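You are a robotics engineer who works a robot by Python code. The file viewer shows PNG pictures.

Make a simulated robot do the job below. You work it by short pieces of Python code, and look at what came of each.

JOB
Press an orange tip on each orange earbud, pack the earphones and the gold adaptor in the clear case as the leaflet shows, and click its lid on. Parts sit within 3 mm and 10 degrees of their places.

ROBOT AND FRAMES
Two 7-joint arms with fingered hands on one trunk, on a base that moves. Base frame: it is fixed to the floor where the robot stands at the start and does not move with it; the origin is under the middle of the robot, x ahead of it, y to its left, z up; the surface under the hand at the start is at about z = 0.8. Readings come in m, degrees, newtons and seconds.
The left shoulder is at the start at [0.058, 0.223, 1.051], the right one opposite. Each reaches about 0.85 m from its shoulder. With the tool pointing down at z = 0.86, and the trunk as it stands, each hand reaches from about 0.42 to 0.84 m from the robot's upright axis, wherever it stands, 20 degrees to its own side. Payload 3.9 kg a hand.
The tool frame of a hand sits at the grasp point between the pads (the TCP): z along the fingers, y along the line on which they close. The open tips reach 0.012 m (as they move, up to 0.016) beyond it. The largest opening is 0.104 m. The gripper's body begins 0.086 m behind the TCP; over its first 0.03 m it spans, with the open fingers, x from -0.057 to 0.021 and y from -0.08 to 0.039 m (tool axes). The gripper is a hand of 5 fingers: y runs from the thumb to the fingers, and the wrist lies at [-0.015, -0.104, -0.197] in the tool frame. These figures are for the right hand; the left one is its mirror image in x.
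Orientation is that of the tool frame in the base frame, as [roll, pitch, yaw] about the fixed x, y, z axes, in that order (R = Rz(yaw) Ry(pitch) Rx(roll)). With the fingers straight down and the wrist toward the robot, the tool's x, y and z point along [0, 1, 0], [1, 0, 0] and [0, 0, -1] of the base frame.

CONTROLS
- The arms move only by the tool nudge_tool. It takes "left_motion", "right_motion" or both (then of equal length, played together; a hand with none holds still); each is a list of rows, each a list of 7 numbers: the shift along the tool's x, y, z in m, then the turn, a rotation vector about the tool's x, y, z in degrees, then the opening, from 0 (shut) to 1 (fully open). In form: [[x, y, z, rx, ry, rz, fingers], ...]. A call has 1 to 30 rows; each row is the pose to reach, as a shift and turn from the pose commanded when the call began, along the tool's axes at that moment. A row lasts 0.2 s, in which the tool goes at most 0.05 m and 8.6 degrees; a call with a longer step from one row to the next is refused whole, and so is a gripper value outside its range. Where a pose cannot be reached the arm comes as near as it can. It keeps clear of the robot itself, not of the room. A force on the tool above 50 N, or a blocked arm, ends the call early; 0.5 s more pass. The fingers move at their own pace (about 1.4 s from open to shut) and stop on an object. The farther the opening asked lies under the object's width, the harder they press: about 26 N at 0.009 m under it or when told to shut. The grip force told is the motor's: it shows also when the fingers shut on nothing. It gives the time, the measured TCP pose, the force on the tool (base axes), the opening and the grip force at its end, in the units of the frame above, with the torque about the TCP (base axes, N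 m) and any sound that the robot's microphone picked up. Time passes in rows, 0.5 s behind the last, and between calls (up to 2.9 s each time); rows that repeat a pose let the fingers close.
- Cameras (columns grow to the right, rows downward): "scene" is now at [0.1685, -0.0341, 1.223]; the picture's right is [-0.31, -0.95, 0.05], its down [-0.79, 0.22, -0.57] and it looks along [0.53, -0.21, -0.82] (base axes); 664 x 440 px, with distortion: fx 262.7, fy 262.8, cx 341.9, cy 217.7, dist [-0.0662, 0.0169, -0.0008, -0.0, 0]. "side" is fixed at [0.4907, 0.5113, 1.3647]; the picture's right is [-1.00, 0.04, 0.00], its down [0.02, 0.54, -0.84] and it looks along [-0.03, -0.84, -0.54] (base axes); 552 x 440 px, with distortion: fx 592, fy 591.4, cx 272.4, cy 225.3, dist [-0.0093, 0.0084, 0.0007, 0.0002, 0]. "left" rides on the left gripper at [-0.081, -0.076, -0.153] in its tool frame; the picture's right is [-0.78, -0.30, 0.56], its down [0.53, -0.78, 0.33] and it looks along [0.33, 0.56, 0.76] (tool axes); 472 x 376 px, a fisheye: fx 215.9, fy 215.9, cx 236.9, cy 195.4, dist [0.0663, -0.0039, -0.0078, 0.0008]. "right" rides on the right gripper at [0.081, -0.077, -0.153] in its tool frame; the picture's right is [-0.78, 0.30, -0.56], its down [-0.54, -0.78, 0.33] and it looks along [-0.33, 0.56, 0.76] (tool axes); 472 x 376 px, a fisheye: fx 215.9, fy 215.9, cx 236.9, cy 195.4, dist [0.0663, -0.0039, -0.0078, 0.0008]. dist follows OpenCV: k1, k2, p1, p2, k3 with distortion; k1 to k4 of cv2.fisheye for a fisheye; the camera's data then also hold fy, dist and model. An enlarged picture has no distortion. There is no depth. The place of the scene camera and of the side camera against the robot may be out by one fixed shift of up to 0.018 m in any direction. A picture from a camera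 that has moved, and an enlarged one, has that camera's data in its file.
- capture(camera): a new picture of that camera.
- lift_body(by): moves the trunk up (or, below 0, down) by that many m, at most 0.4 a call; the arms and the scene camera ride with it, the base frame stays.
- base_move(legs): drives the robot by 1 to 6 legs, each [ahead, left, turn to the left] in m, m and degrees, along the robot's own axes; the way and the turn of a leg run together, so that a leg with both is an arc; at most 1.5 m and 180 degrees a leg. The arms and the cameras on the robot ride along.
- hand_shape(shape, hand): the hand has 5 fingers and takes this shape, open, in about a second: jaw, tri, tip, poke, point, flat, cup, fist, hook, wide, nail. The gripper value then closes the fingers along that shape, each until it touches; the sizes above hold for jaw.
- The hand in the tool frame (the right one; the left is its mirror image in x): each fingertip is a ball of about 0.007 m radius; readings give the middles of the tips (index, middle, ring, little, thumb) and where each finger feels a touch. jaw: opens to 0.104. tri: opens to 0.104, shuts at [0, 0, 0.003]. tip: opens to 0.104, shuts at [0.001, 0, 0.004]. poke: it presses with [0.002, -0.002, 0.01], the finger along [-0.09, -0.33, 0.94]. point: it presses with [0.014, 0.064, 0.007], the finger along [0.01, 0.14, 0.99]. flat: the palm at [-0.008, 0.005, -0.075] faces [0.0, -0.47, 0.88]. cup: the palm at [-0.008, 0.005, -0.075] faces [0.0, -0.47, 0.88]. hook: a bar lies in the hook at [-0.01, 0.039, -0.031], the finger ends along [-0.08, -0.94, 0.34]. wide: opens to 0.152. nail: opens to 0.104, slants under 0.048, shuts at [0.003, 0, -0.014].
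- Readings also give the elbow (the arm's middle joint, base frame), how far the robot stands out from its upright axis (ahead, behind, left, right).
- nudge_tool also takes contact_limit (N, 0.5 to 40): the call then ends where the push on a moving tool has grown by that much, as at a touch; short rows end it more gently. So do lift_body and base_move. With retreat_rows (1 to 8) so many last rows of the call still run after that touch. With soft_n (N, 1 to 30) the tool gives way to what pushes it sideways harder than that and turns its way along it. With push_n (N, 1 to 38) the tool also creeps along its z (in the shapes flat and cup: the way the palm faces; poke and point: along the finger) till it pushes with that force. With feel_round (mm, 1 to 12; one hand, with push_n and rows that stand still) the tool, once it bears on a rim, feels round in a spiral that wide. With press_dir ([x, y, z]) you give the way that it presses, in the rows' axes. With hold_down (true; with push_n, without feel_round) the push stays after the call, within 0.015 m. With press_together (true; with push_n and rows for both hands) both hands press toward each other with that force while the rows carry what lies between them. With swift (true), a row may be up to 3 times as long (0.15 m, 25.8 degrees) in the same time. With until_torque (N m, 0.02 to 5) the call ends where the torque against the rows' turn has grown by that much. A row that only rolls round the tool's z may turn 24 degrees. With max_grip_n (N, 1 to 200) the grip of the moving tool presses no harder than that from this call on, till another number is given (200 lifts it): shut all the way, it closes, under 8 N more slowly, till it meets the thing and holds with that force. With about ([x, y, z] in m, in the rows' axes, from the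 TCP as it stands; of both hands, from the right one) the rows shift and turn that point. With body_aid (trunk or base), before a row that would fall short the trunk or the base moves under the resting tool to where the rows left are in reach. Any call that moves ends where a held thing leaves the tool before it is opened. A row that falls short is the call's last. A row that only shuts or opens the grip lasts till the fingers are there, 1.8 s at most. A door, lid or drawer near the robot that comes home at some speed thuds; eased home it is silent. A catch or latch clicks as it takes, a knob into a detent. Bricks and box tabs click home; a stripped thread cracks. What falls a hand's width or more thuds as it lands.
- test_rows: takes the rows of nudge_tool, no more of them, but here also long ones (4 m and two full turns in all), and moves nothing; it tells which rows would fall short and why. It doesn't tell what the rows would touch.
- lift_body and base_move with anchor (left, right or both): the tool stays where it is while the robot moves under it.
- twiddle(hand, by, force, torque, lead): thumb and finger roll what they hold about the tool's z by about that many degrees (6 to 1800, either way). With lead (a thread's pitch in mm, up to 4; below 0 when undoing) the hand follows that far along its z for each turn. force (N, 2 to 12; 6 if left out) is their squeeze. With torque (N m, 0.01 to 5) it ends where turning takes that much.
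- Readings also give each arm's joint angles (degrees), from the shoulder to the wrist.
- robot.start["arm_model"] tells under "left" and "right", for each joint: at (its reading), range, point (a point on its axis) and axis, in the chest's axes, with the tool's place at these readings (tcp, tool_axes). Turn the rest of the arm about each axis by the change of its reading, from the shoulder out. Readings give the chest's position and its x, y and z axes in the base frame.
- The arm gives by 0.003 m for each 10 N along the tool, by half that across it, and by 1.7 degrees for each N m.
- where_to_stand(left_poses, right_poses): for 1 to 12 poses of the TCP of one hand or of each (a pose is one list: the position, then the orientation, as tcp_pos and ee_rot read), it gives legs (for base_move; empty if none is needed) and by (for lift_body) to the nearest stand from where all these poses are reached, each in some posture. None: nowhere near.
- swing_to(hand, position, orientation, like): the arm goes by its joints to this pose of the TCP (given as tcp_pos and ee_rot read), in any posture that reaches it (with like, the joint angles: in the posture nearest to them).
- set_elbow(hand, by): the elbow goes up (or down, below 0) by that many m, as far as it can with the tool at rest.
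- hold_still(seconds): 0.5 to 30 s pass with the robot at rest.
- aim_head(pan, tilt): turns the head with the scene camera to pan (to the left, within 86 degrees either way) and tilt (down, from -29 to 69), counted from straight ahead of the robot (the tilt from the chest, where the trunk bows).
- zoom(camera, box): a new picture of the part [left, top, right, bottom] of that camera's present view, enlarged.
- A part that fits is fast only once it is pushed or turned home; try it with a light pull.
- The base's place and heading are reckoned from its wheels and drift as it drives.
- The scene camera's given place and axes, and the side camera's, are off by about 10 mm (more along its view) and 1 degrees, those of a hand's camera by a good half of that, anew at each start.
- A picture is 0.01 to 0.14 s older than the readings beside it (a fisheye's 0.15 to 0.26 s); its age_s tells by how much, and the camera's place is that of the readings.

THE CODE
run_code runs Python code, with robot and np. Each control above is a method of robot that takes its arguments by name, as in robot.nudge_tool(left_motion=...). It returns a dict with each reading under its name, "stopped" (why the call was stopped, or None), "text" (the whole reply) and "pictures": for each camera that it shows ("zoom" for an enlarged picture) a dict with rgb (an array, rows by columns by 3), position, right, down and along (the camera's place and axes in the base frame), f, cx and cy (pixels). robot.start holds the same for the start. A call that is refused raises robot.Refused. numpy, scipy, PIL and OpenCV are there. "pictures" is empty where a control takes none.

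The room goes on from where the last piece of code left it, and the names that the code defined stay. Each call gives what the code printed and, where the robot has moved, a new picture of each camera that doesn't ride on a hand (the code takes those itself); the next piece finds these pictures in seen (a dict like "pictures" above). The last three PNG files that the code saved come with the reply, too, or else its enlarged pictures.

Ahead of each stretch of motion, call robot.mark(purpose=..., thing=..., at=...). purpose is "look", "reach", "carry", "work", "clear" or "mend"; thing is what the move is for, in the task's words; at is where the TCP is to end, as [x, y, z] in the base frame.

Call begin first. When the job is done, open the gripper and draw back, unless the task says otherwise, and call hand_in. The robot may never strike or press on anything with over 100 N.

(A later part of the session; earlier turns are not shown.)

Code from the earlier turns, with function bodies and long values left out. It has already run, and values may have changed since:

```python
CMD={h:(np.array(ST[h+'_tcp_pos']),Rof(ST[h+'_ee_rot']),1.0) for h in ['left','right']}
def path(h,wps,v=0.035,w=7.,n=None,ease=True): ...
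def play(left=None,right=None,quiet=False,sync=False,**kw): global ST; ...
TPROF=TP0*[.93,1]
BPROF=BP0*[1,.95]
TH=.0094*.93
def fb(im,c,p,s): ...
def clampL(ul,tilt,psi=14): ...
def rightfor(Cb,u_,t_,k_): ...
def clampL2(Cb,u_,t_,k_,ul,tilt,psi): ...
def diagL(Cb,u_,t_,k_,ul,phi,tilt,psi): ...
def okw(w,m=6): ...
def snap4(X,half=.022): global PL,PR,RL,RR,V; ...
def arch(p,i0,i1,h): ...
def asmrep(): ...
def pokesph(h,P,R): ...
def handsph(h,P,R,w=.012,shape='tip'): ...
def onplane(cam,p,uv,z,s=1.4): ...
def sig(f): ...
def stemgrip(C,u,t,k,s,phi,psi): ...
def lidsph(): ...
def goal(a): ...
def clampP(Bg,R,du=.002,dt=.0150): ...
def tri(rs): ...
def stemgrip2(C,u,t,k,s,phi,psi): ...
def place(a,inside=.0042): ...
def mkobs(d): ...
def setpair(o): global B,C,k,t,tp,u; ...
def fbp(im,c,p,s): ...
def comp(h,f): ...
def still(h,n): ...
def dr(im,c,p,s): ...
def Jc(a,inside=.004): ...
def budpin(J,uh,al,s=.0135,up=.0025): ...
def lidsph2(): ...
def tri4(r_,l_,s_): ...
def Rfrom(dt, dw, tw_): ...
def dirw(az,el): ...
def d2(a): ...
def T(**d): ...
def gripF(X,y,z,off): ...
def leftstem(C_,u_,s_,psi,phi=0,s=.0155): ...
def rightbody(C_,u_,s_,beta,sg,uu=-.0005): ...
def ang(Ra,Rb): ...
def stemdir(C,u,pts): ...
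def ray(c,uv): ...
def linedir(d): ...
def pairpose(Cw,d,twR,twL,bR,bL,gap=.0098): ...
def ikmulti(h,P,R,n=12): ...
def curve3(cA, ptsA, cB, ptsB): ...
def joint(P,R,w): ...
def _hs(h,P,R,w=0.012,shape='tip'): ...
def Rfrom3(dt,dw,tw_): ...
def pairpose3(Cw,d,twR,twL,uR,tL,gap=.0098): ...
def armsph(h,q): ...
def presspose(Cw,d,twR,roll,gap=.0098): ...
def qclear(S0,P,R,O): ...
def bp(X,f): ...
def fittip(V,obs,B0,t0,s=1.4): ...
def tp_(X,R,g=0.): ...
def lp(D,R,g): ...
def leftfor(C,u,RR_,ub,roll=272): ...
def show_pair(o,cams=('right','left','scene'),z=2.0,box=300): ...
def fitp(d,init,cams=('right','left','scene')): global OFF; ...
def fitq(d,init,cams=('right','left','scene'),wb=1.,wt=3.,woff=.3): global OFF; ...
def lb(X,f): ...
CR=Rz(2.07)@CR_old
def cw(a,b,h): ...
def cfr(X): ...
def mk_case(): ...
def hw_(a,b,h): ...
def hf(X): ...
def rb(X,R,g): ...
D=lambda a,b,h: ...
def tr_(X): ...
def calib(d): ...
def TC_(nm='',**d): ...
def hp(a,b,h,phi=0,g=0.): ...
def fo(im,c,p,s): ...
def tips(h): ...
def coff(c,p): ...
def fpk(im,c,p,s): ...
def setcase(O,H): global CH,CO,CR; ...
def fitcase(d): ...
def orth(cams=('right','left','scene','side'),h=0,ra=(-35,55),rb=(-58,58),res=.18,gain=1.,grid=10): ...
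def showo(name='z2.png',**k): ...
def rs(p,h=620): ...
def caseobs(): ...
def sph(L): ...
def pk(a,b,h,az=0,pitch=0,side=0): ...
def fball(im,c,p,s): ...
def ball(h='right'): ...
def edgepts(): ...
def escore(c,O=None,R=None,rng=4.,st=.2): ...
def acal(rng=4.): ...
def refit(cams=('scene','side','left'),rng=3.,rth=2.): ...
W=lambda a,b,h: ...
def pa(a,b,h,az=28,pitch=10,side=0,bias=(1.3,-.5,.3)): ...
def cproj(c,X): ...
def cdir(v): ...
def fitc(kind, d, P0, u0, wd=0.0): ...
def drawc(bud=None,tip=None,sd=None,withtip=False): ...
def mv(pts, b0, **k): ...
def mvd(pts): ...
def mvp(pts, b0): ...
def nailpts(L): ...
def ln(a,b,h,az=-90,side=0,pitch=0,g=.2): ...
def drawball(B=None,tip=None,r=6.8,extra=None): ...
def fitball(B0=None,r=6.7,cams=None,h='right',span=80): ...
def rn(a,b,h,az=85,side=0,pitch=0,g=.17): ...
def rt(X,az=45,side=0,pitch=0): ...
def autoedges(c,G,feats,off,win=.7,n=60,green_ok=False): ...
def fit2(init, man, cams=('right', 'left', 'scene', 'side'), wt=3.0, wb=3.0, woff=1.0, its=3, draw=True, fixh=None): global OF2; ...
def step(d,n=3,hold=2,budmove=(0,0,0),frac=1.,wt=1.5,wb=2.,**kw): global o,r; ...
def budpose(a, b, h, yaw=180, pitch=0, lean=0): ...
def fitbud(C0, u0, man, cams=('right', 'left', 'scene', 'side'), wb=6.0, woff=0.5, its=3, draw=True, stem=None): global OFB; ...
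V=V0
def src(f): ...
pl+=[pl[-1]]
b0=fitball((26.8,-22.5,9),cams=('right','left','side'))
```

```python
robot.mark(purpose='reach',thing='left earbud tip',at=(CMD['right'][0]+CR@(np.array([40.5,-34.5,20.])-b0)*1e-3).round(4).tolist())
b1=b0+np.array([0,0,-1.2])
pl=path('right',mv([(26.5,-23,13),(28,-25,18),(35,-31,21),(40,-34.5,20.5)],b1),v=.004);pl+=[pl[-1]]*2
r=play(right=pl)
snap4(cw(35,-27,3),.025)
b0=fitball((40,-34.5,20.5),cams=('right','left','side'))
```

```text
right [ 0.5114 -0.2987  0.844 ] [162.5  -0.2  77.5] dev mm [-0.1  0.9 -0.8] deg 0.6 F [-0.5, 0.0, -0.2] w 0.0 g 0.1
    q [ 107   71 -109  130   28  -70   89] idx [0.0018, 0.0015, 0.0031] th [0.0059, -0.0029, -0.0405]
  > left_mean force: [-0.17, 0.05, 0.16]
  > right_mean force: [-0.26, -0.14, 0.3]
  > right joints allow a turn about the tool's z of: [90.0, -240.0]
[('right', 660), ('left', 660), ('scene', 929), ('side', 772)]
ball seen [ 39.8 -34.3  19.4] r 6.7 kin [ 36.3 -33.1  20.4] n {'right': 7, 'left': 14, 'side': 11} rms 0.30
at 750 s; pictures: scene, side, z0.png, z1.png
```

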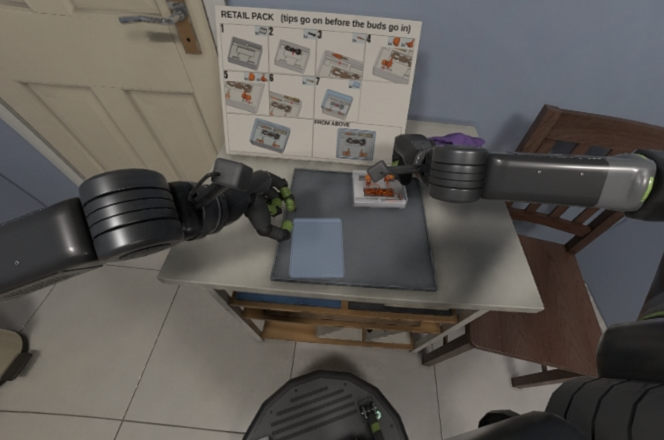

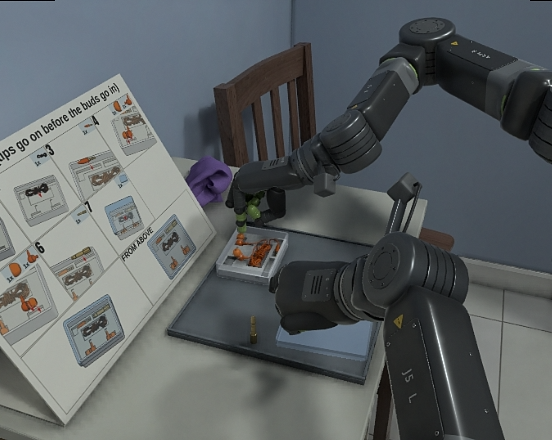

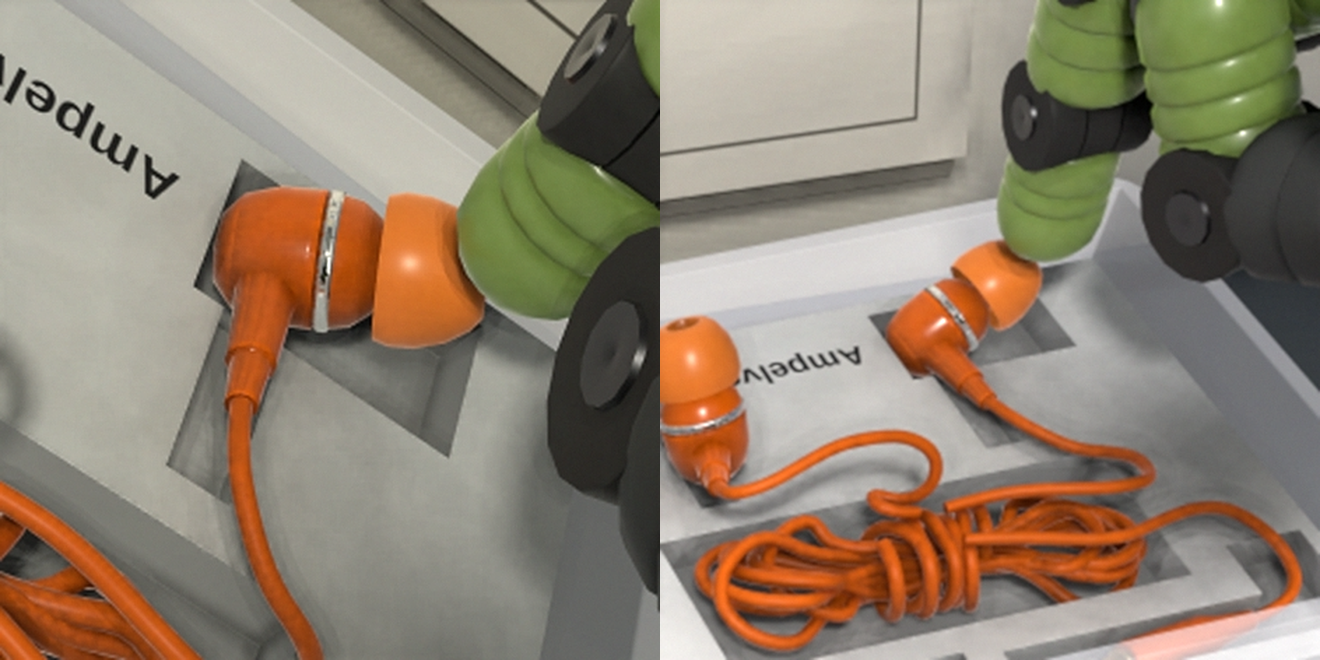

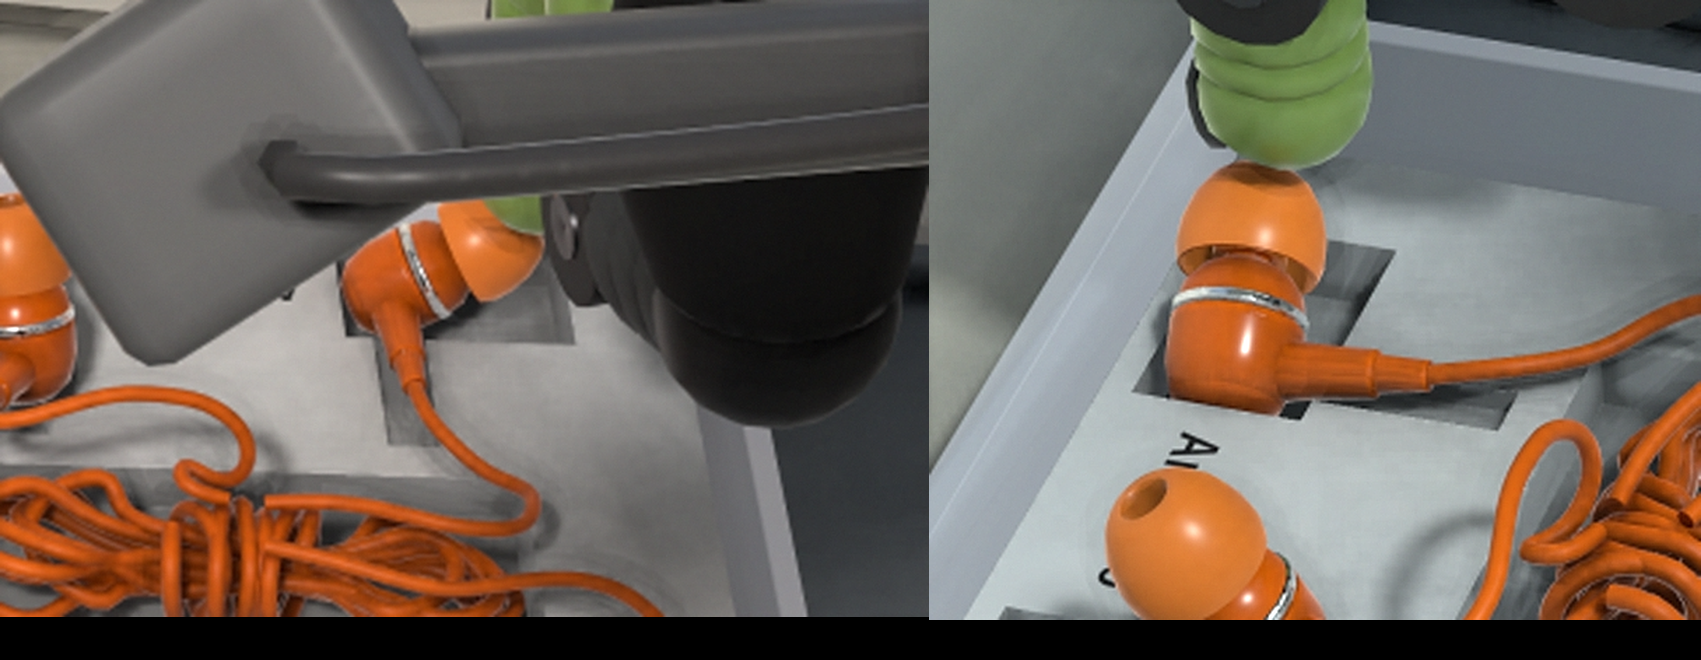

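```python
acal()
C_,u_=fitbud((40.3,-23,1),(.05,-1,.6),{},woff=.08,stem=dict(right=(240,400),left=(990,401),scene=(413,385),side=(1431,374)))
```

```text
offsets right [0.4 0.6] (15) | left [0.2 0.4] (54) | scene [-0.8  0. ] (16) | side [0.2 0. ] (8)
n {'right': 67, 'left': 66, 'scene': 57, 'side': 62} med 0.49 off [[0.3, 0.4], [0.2, 0.4], [-0.8, 0.0], [0.2, 0.0]]
bud [ 40.4 -22.7   1.4] axis [ 0.147 -0.861  0.486] elev 29.1 yaw 9.7 dome centre [ 41.8 -31.1   6.1]
stem end [ 23.6 -21.5   2.3] [-0.   0.2 -0.2 -0.1  0.   0.1 -0.  -0.1]
stem dir [-0.986 -0.086  0.145] elev 8.3 total angle off 31.3
at 750 s; pictures: z2.png
```

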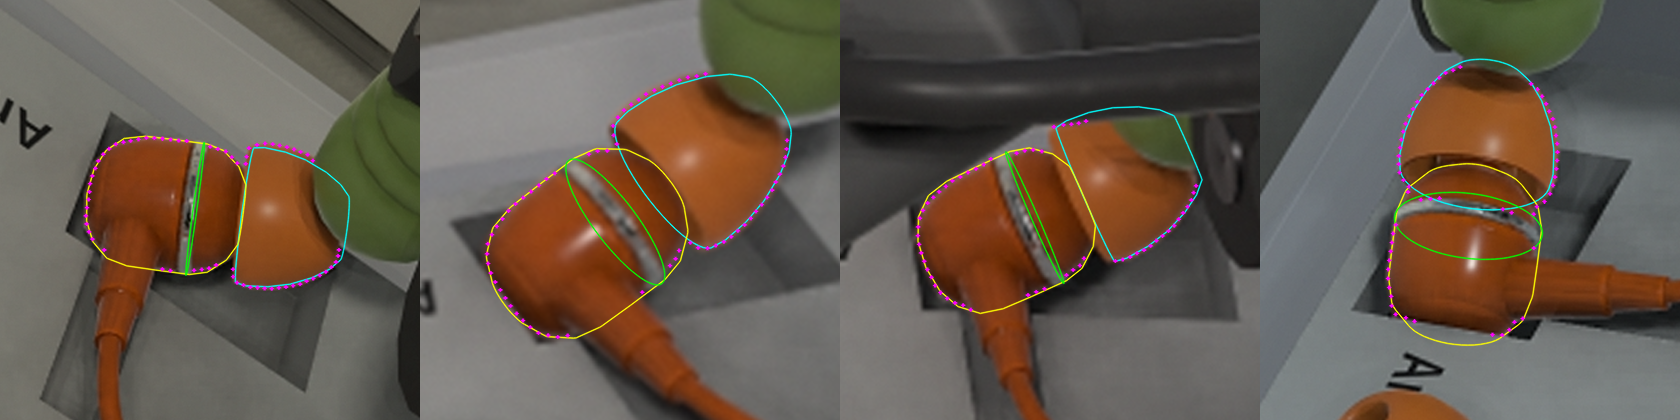

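```python
robot.mark(purpose='work',thing='left earbud',at=(CMD['right'][0]+CR@(np.array([39.7,-37,12.5])-b0)*1e-3).round(4).tolist())
pl=path('right',mv([(42,-33.6,19.4),(42,-33.8,18.2),(40.9,-35.2,15.6)],b0),v=.0014);pl+=[pl[-1]]
r=play(right=pl,contact_limit=2.0)
snap4(cw(35,-27,3),.025)
b0=fitball((40.9,-35.2,15.6),cams=('right','left','side'))
C_,u_=fitbud((40.3,-23,1),(.05,-1,.25),{},woff=.08)
```

```text
right [ 0.5126 -0.3006  0.8396] [162.5  -0.1  77.5] dev mm [ 0.2  0.2 -1.4] deg 0.5 F [-0.3, -0.1, 0.5] w 0.0 g 0.0
    q [ 107   71 -109  130   28  -69   89] idx [0.0018, 0.0015, 0.0031] th [0.0059, -0.0029, -0.0405]
  > right joints allow a turn about the tool's z of: [90.0, -50.0]
[('right', 660), ('left', 660), ('scene', 929), ('side', 772)]
ball seen [ 40.5 -34.9  17. ] r 6.7 kin [ 38.9 -34.7  17.3] n {'right': 5, 'left': 11, 'side': 12} rms 0.26
n {'right': 70, 'left': 74, 'scene': 53, 'side': 56} med 0.61 off [[0.4, -0.5], [0.2, 0.4], [-0.8, 0.0], [0.2, -0.0]]
bud [ 39.6 -22.4   1.6] axis [ 0.122 -0.949  0.292] elev 17.0 yaw 7.3 dome centre [ 40.8 -31.6   4.4]
at 751 s; pictures: scene, side, z0.png, z1.png, z2.png
```

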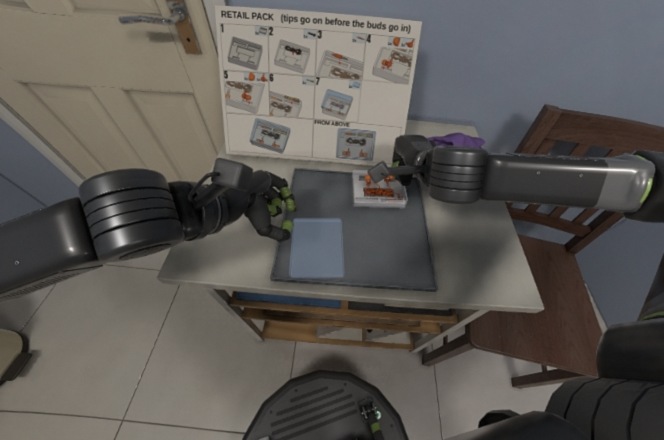

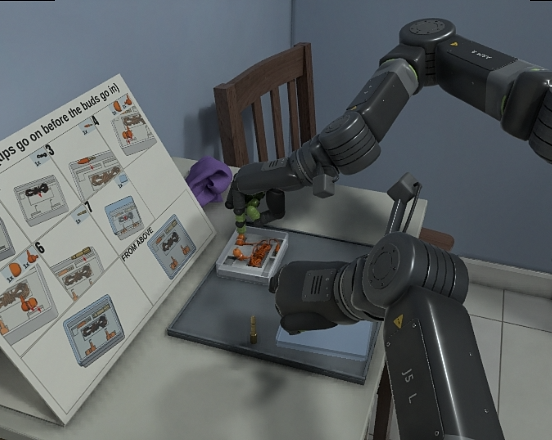

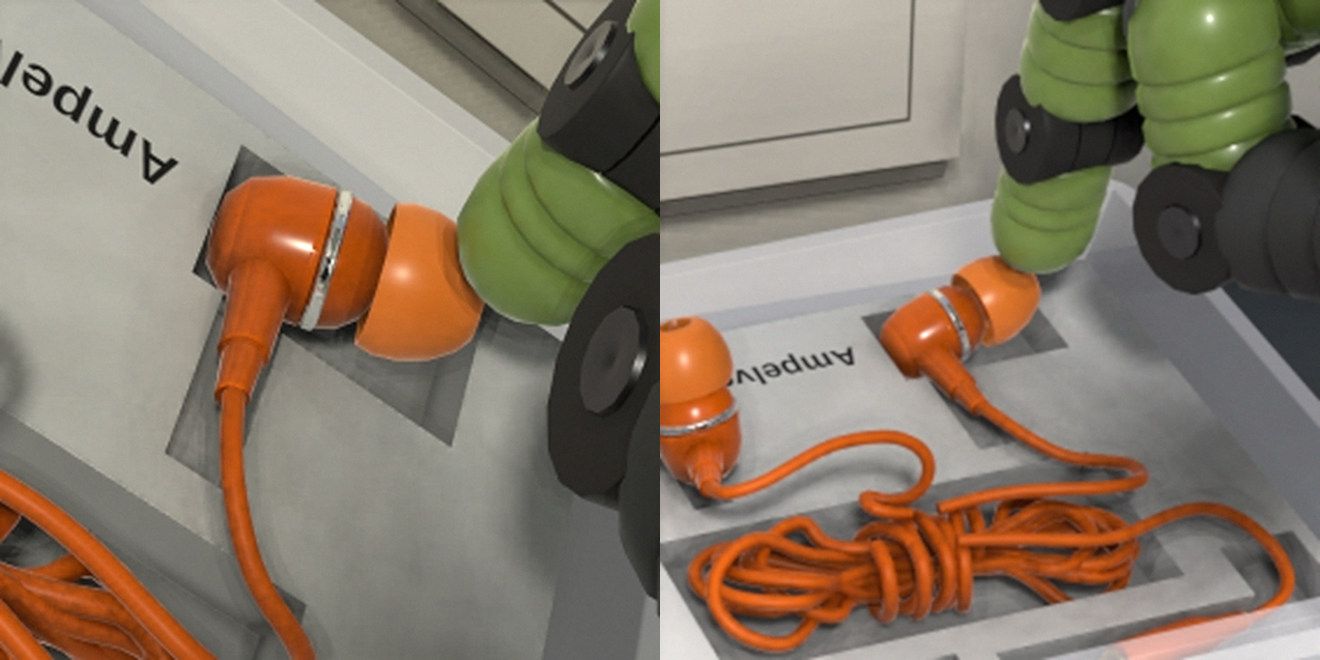

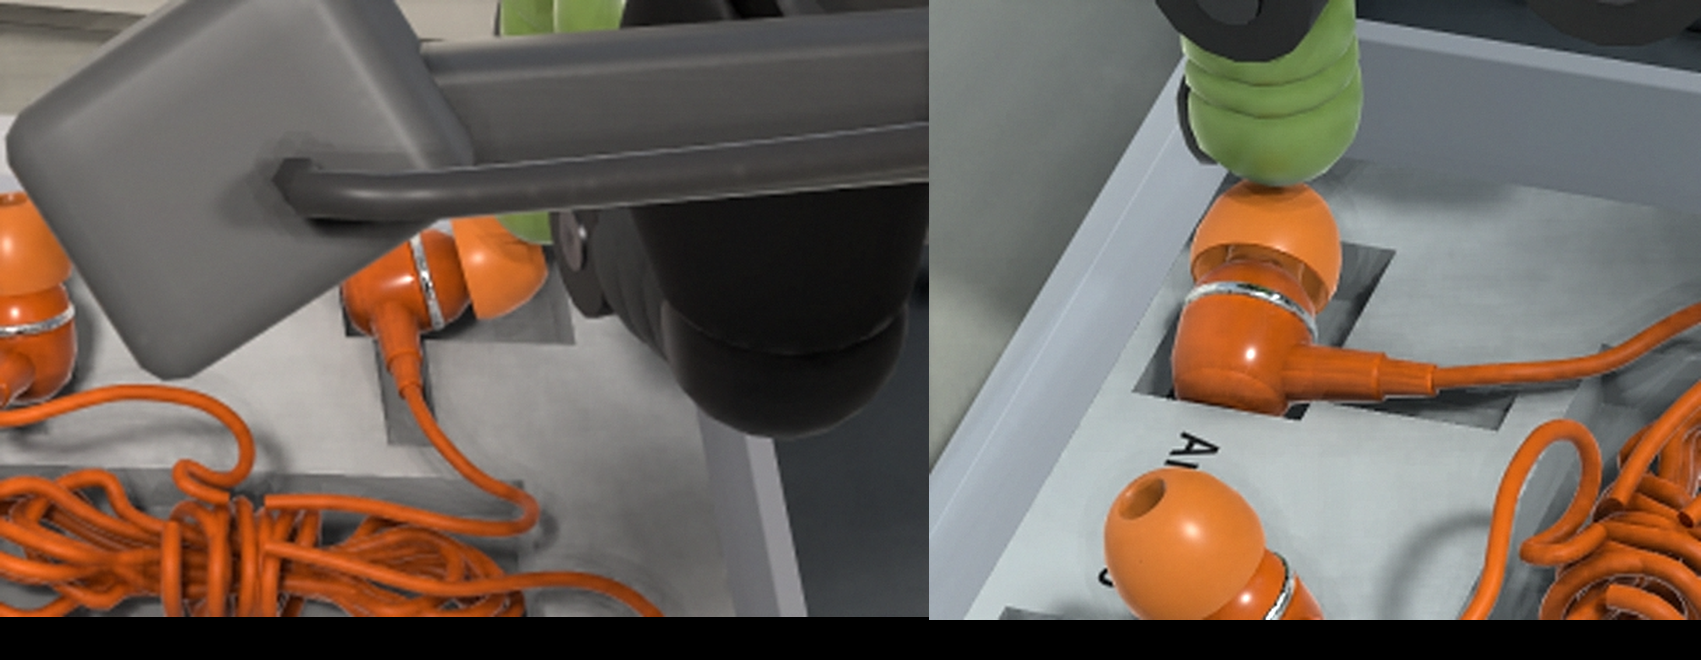

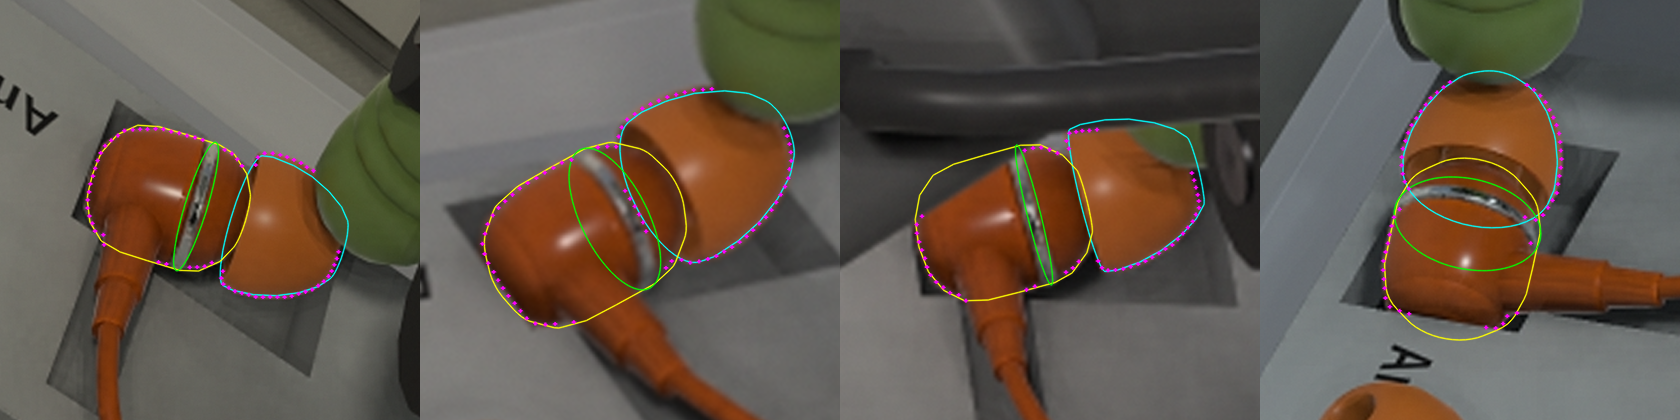

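```python
pl=path('right',mv([(39.8,-35.8,14.8),(39.2,-36.4,12.7)],b0),v=.0011);pl+=[pl[-1]]
r=play(right=pl,contact_limit=1.9)
snap4(cw(35,-27,3),.025)
b0=fitball((39.3,-36.4,12.9),cams=('right','left','side'))
C_,u_=fitbud((39.6,-22.7,1),(.05,-1,.03),{},woff=.08)
```

```text
right [ 0.5103 -0.3015  0.836 ] [162.5  -0.1  77.5] dev mm [-0.4  0.3 -0.7] deg 0.5 F [-0.2, -0.2, 0.1] w 0.0 g 0.0
    q [ 106   71 -109  130   27  -69   89] idx [0.0018, 0.0015, 0.0031] th [0.0059, -0.0029, -0.0405]
  > right_touch: [[0.006, 0.0017, 0.0091], -, -, -, -]
  > right joints allow a turn about the tool's z of: [90.0, -50.0]
  > heard: pop
[('right', 660), ('left', 660), ('scene', 929), ('side', 772)]
ball seen [ 39.5 -36.2  12.5] r 6.7 kin [ 38.1 -36.   13. ] n {'right': 1, 'left': 8, 'side': 11} rms 0.14
n {'right': 41, 'left': 29, 'scene': 6, 'side': 24} med 0.78 off [[0.5, -0.1], [0.2, 0.4], [-0.8, -0.0], [0.2, -0.0]]
bud [ 39.1 -21.8   3. ] axis [ 0.074 -0.992 -0.097] elev -5.6 yaw 4.3 dome centre [ 39.9 -31.5   2.1]
at 753 s; pictures: scene, side, z0.png, z1.png, z2.png
```

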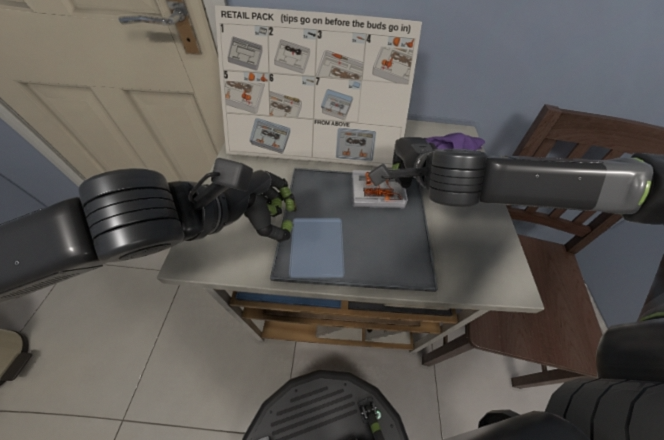

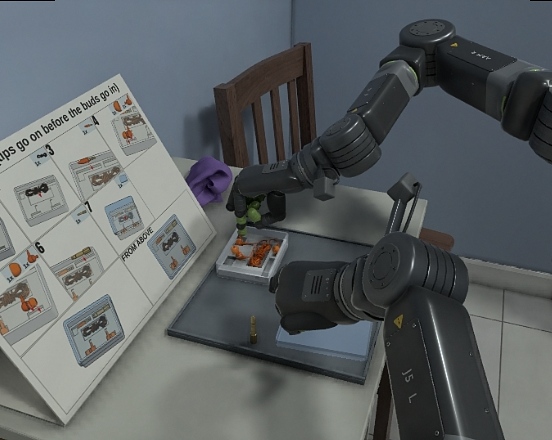

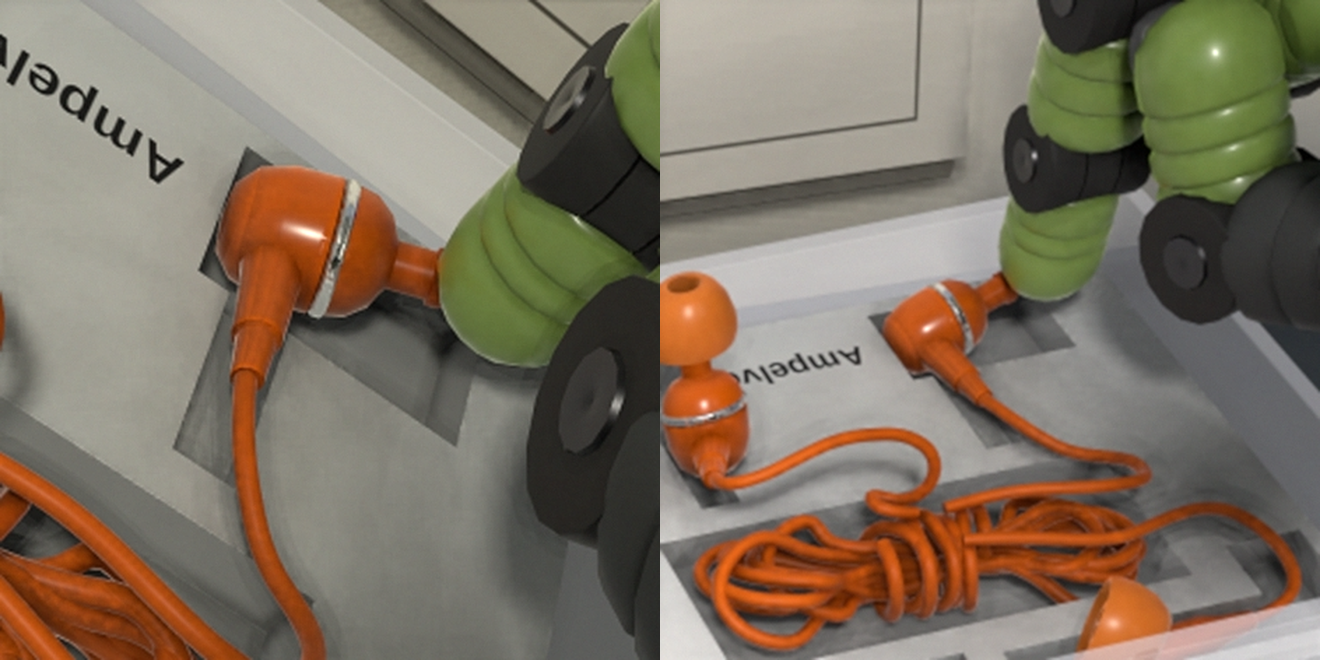

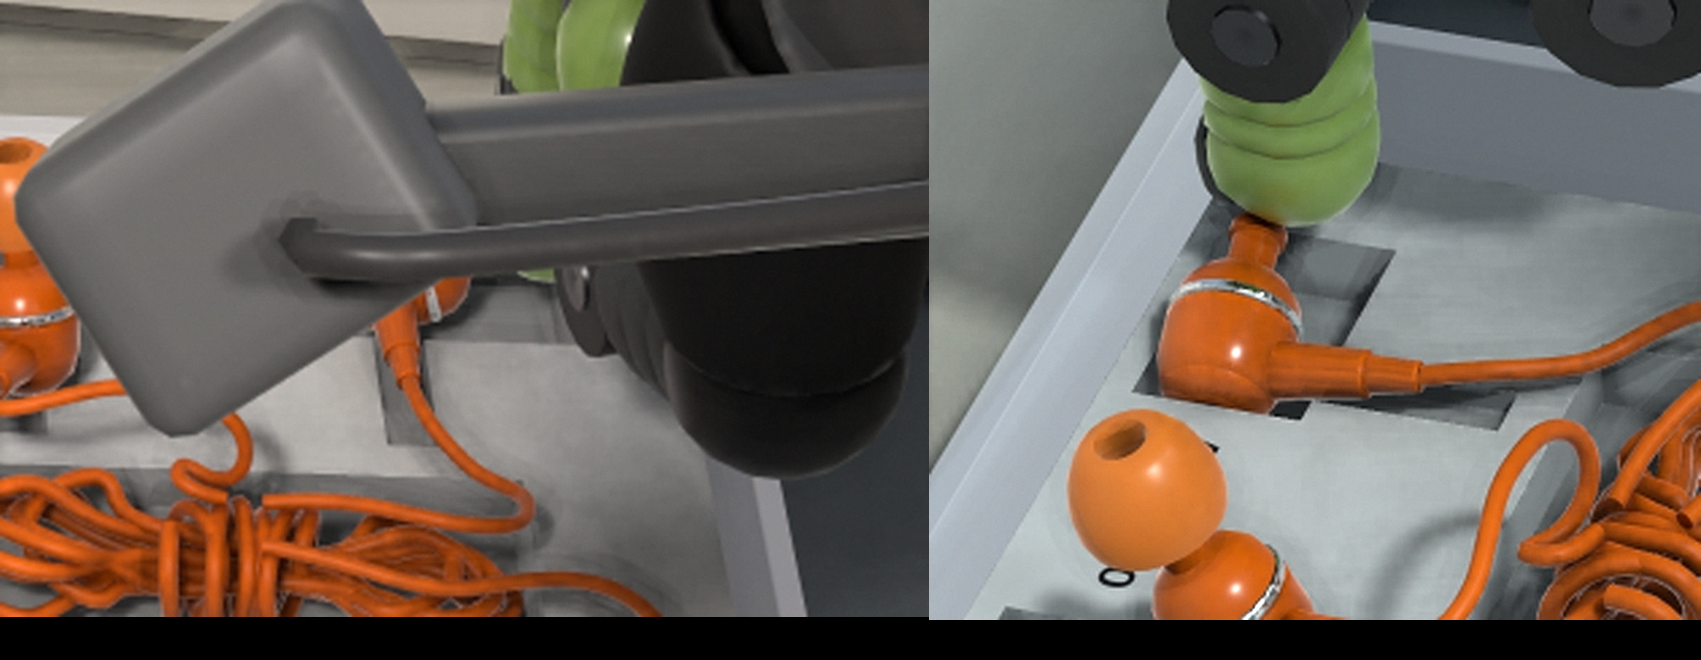

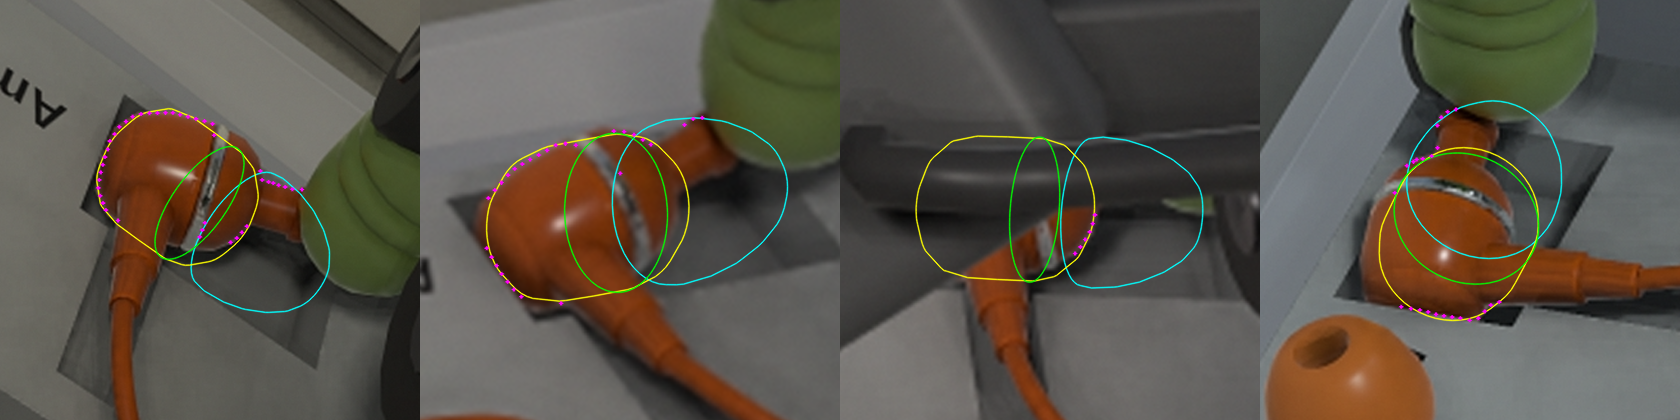

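```python
print(r['text'][:1500])
snap4(cw(8,-8,0),.055)
```

```text
clock: 752.9
left_tcp_pos: [0.4166, -0.0608, 0.8839]
left_ee_rot: [180.0, 34.8, 74.0]
left_wrist_force: [0.2, 0.4, -0.3]
left_wrist_torque: [0.0, 0.02, -0.01]
left_grip_width: 0.0201
left_grasp_force: 0.0
left_shape: nail
left_fingertips: [[-0.0028, 0.0176, -0.0129], [0.0081, -0.0035, -0.0476], [0.0253, -0.0065, -0.0549], [0.0364, -0.0085, -0.0616], [-0.0015, -0.0188, -0.0151]]
left_joint angles: [82.4, 32.6, -73.4, 126.5, 51.6, -65.1, 89.8]
left_elbow: [0.3326, 0.3834, 0.968]
right_tcp_pos: [0.5103, -0.3015, 0.836]
right_ee_rot: [162.5, -0.1, 77.5]
right_wrist_force: [-0.2, -0.2, 0.1]
right_wrist_torque: [0.0, 0.0, 0.0]
right_grip_width: 0.0
right_grasp_force: 0.0
right_shape: poke
right_fingertips: [[0.0018, 0.0015, 0.0031], [-0.009, -0.0036, -0.0465], [-0.0248, -0.0072, -0.0552], [-0.0383, -0.0094, -0.0616], [0.0059, -0.0029, -0.0405]]
right_touch: [[0.006, 0.0017, 0.0091], -, -, -, -]
right_joint angles: [106.1, 71.0, -109.1, 130.2, 26.6, -68.9, 89.2]
right_elbow: [0.1841, -0.5266, 1.0547]
right joints allow a turn about the tool's z of: [90.0, -50.0]
trunk travel left (down, up): [-0.175, 0.216]
robot x, y, heading: [0.0013, 0.0006, 0.0]
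stands out: [0.543, 0.425, 0.452, 0.598]
chest position: [0.0215, 0.0001, 1.0539]
chest axes: [[0.985, 0.0002, -0.1723], [0.0, 1.0, 0.0011], [0.1723, -0.0011, 0.985]]
head pan, tilt: [-18.1, 45.9]
heard: pop
[('right', 660), ('left', 660), ('scene', 929), ('side', 772)]
at 753 s; pictures: z0.png, z1.png
```

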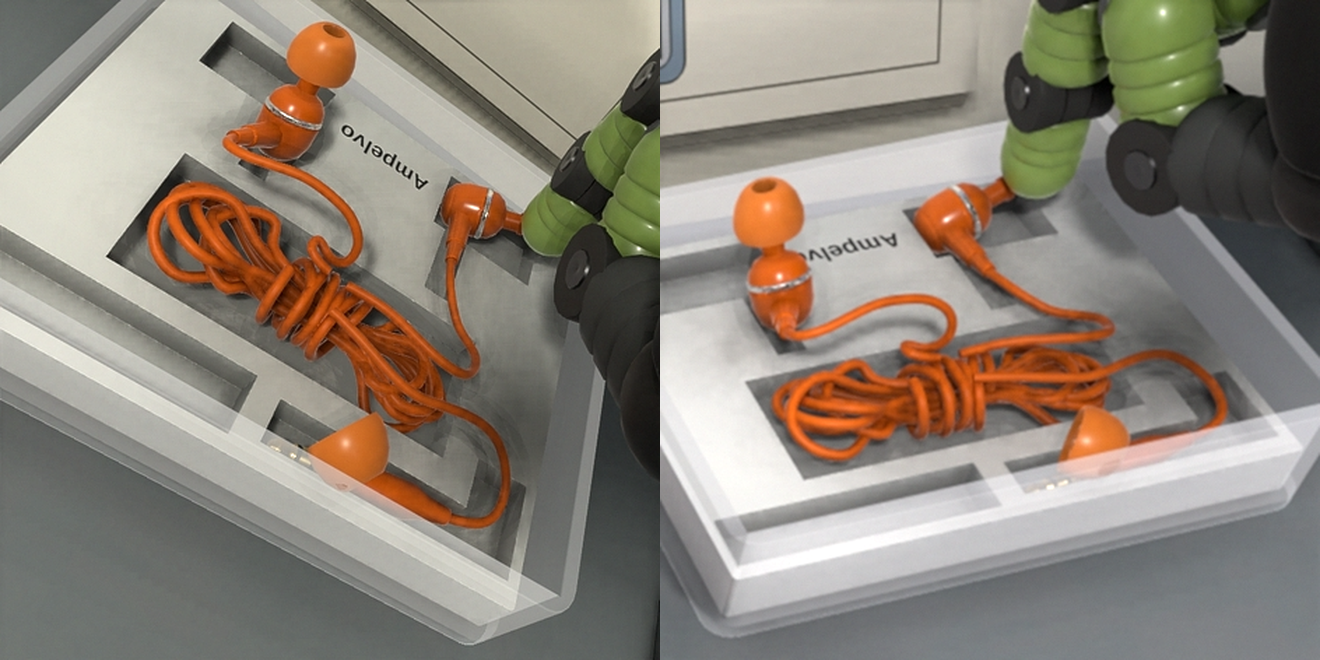

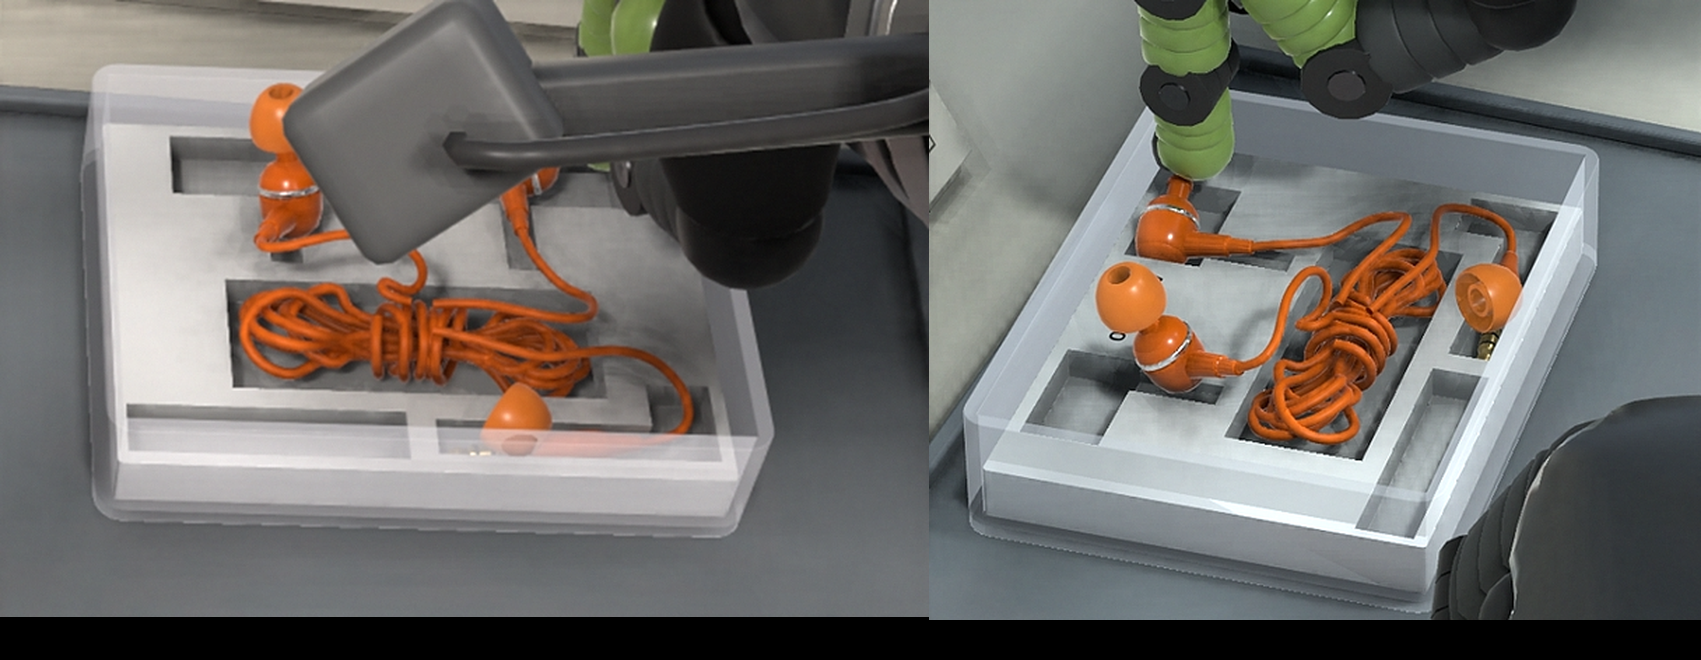

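```python
print(np.array(TPROF)*1e3,np.array(BPROF)*1e3,TH)
snap4(cw(20,-10,0),.05);refit()
snap4(cw(-20,-18,4),.02);Vt=dict(V)
```

```text
[[0.    5.85 ]
 [0.93  6.   ]
 [2.79  5.85 ]
 [4.65  5.4  ]
 [6.51  4.6  ]
 [7.905 3.7  ]
 [8.742 2.8  ]] [[-6.8     0.095 ]
 [-6.5     2.28  ]
 [-5.7     3.99  ]
 [-4.3     5.225 ]
 [-2.5     5.6525]
 [ 0.      5.7   ]
 [ 3.      5.7   ]
 [ 4.5     5.32  ]
 [ 6.      4.085 ]
 [ 6.8     2.66  ]
 [ 7.2     1.995 ]
 [10.5     1.995 ]
 [10.6     2.3275]
 [12.      2.3275]
 [12.3     1.995 ]] 0.008742000000000002
[('right', 660), ('left', 660), ('scene', 929), ('side', 772)]
case moved [-0.11 -0.14 -0.05] score 244 CH -17.3
offsets right [ 0.4 -0.8] (55) | left [-0.2  0.6] (70) | scene [-1.2  0. ] (80) | side [0.  0.2] (75)
[('right', 660), ('left', 660), ('scene', 929), ('side', 772)]
at 753 s; pictures: z0.png, z1.png
```

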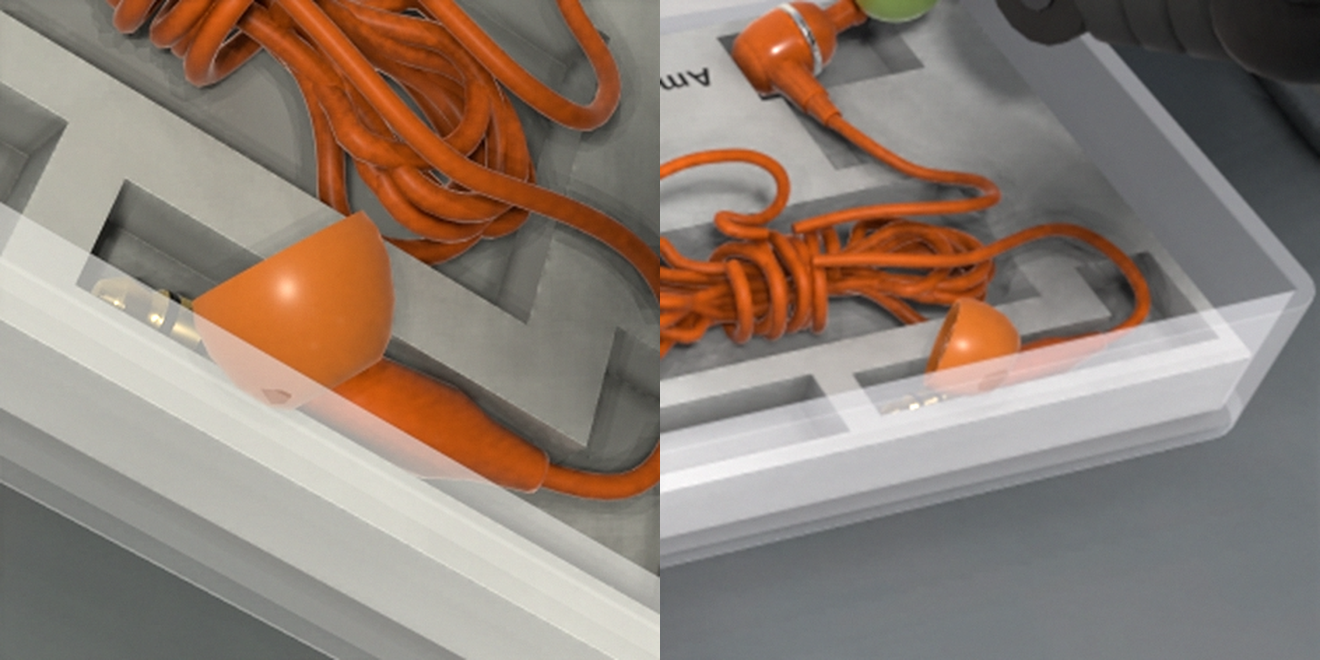

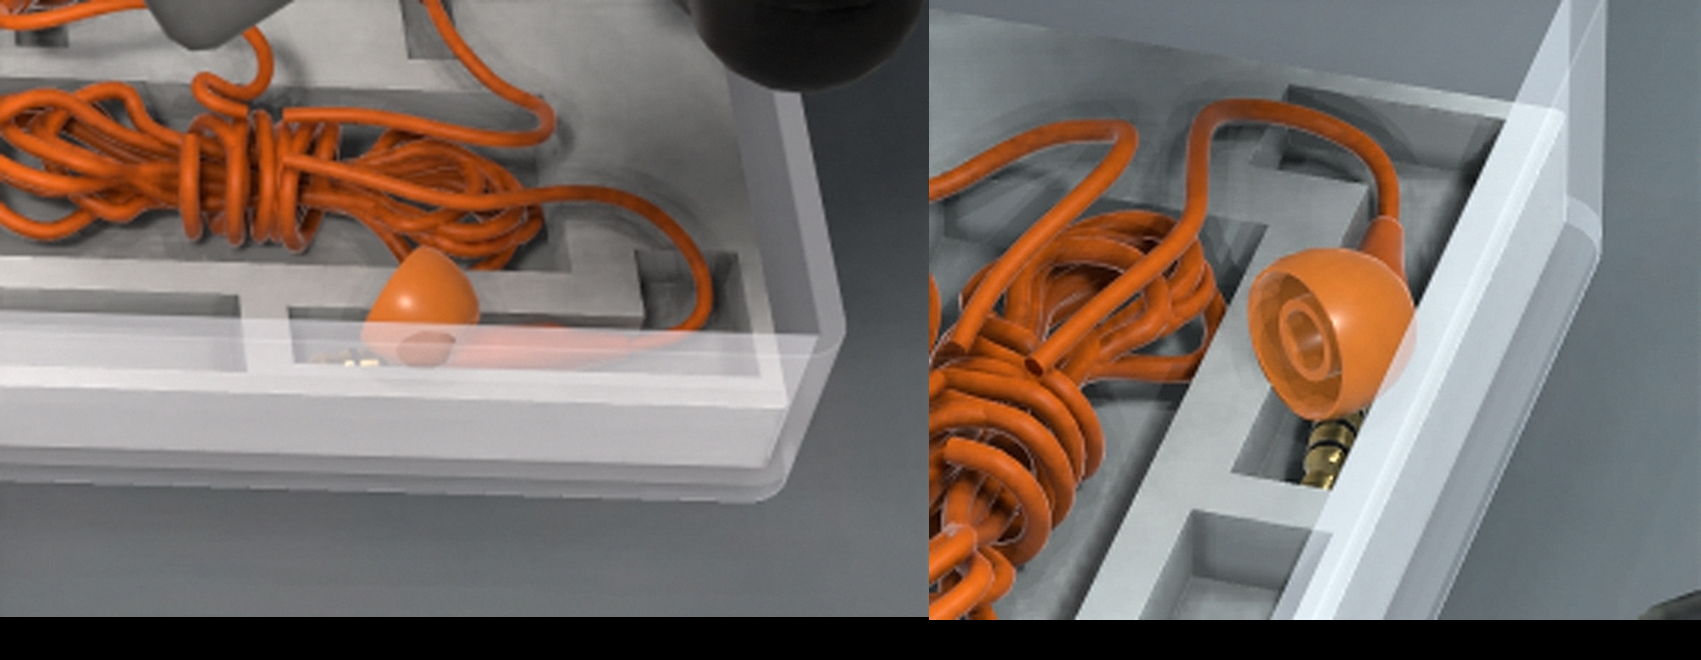

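```python
tp=fitc('tip',{'right':{'sil':[(363,212),(383,240),(393,285),(388,335),(195,303),(205,345),(240,385)],'basering':[(230,283),(280,256),(330,229)]},
'left':{'sil':[(962,298),(990,305),(1013,325),(1020,350),(930,360),(942,325)]},
'scene':{'hole':[(425,349)],'sil':[(422,247),(455,258),(478,290),(480,315),(363,325),(375,290),(398,263)]},
'side':{'basering':[(1249,305),(1262,272),(1295,278),(1325,310),(1343,365),(1335,410),(1305,415),(1268,375)],'sil':[(1320,249),(1375,260),(1408,295),(1416,340),(1390,392)]}},(-19,-14,6),(-.8,-.55,0.))
print('centre',cfr(tp[0]+tp[1]*.0027),'hole',cfr(tp[0]+tp[1]*TH))
drawc(tip=tp)
snap4(cw(30,22,14),.022)
```

```text
tip [-20.4 -11.8   5.1] [-0.637 -0.77  -0.038] rms 4.64
centre [-22.1 -13.9   5. ] hole [-25.9 -18.5   4.8]
[('right', 660), ('left', 660), ('scene', 929), ('side', 772)]
[('right', 660), ('left', 660), ('scene', 929), ('side', 772)]
at 753 s; pictures: z0.png, z1.png
```

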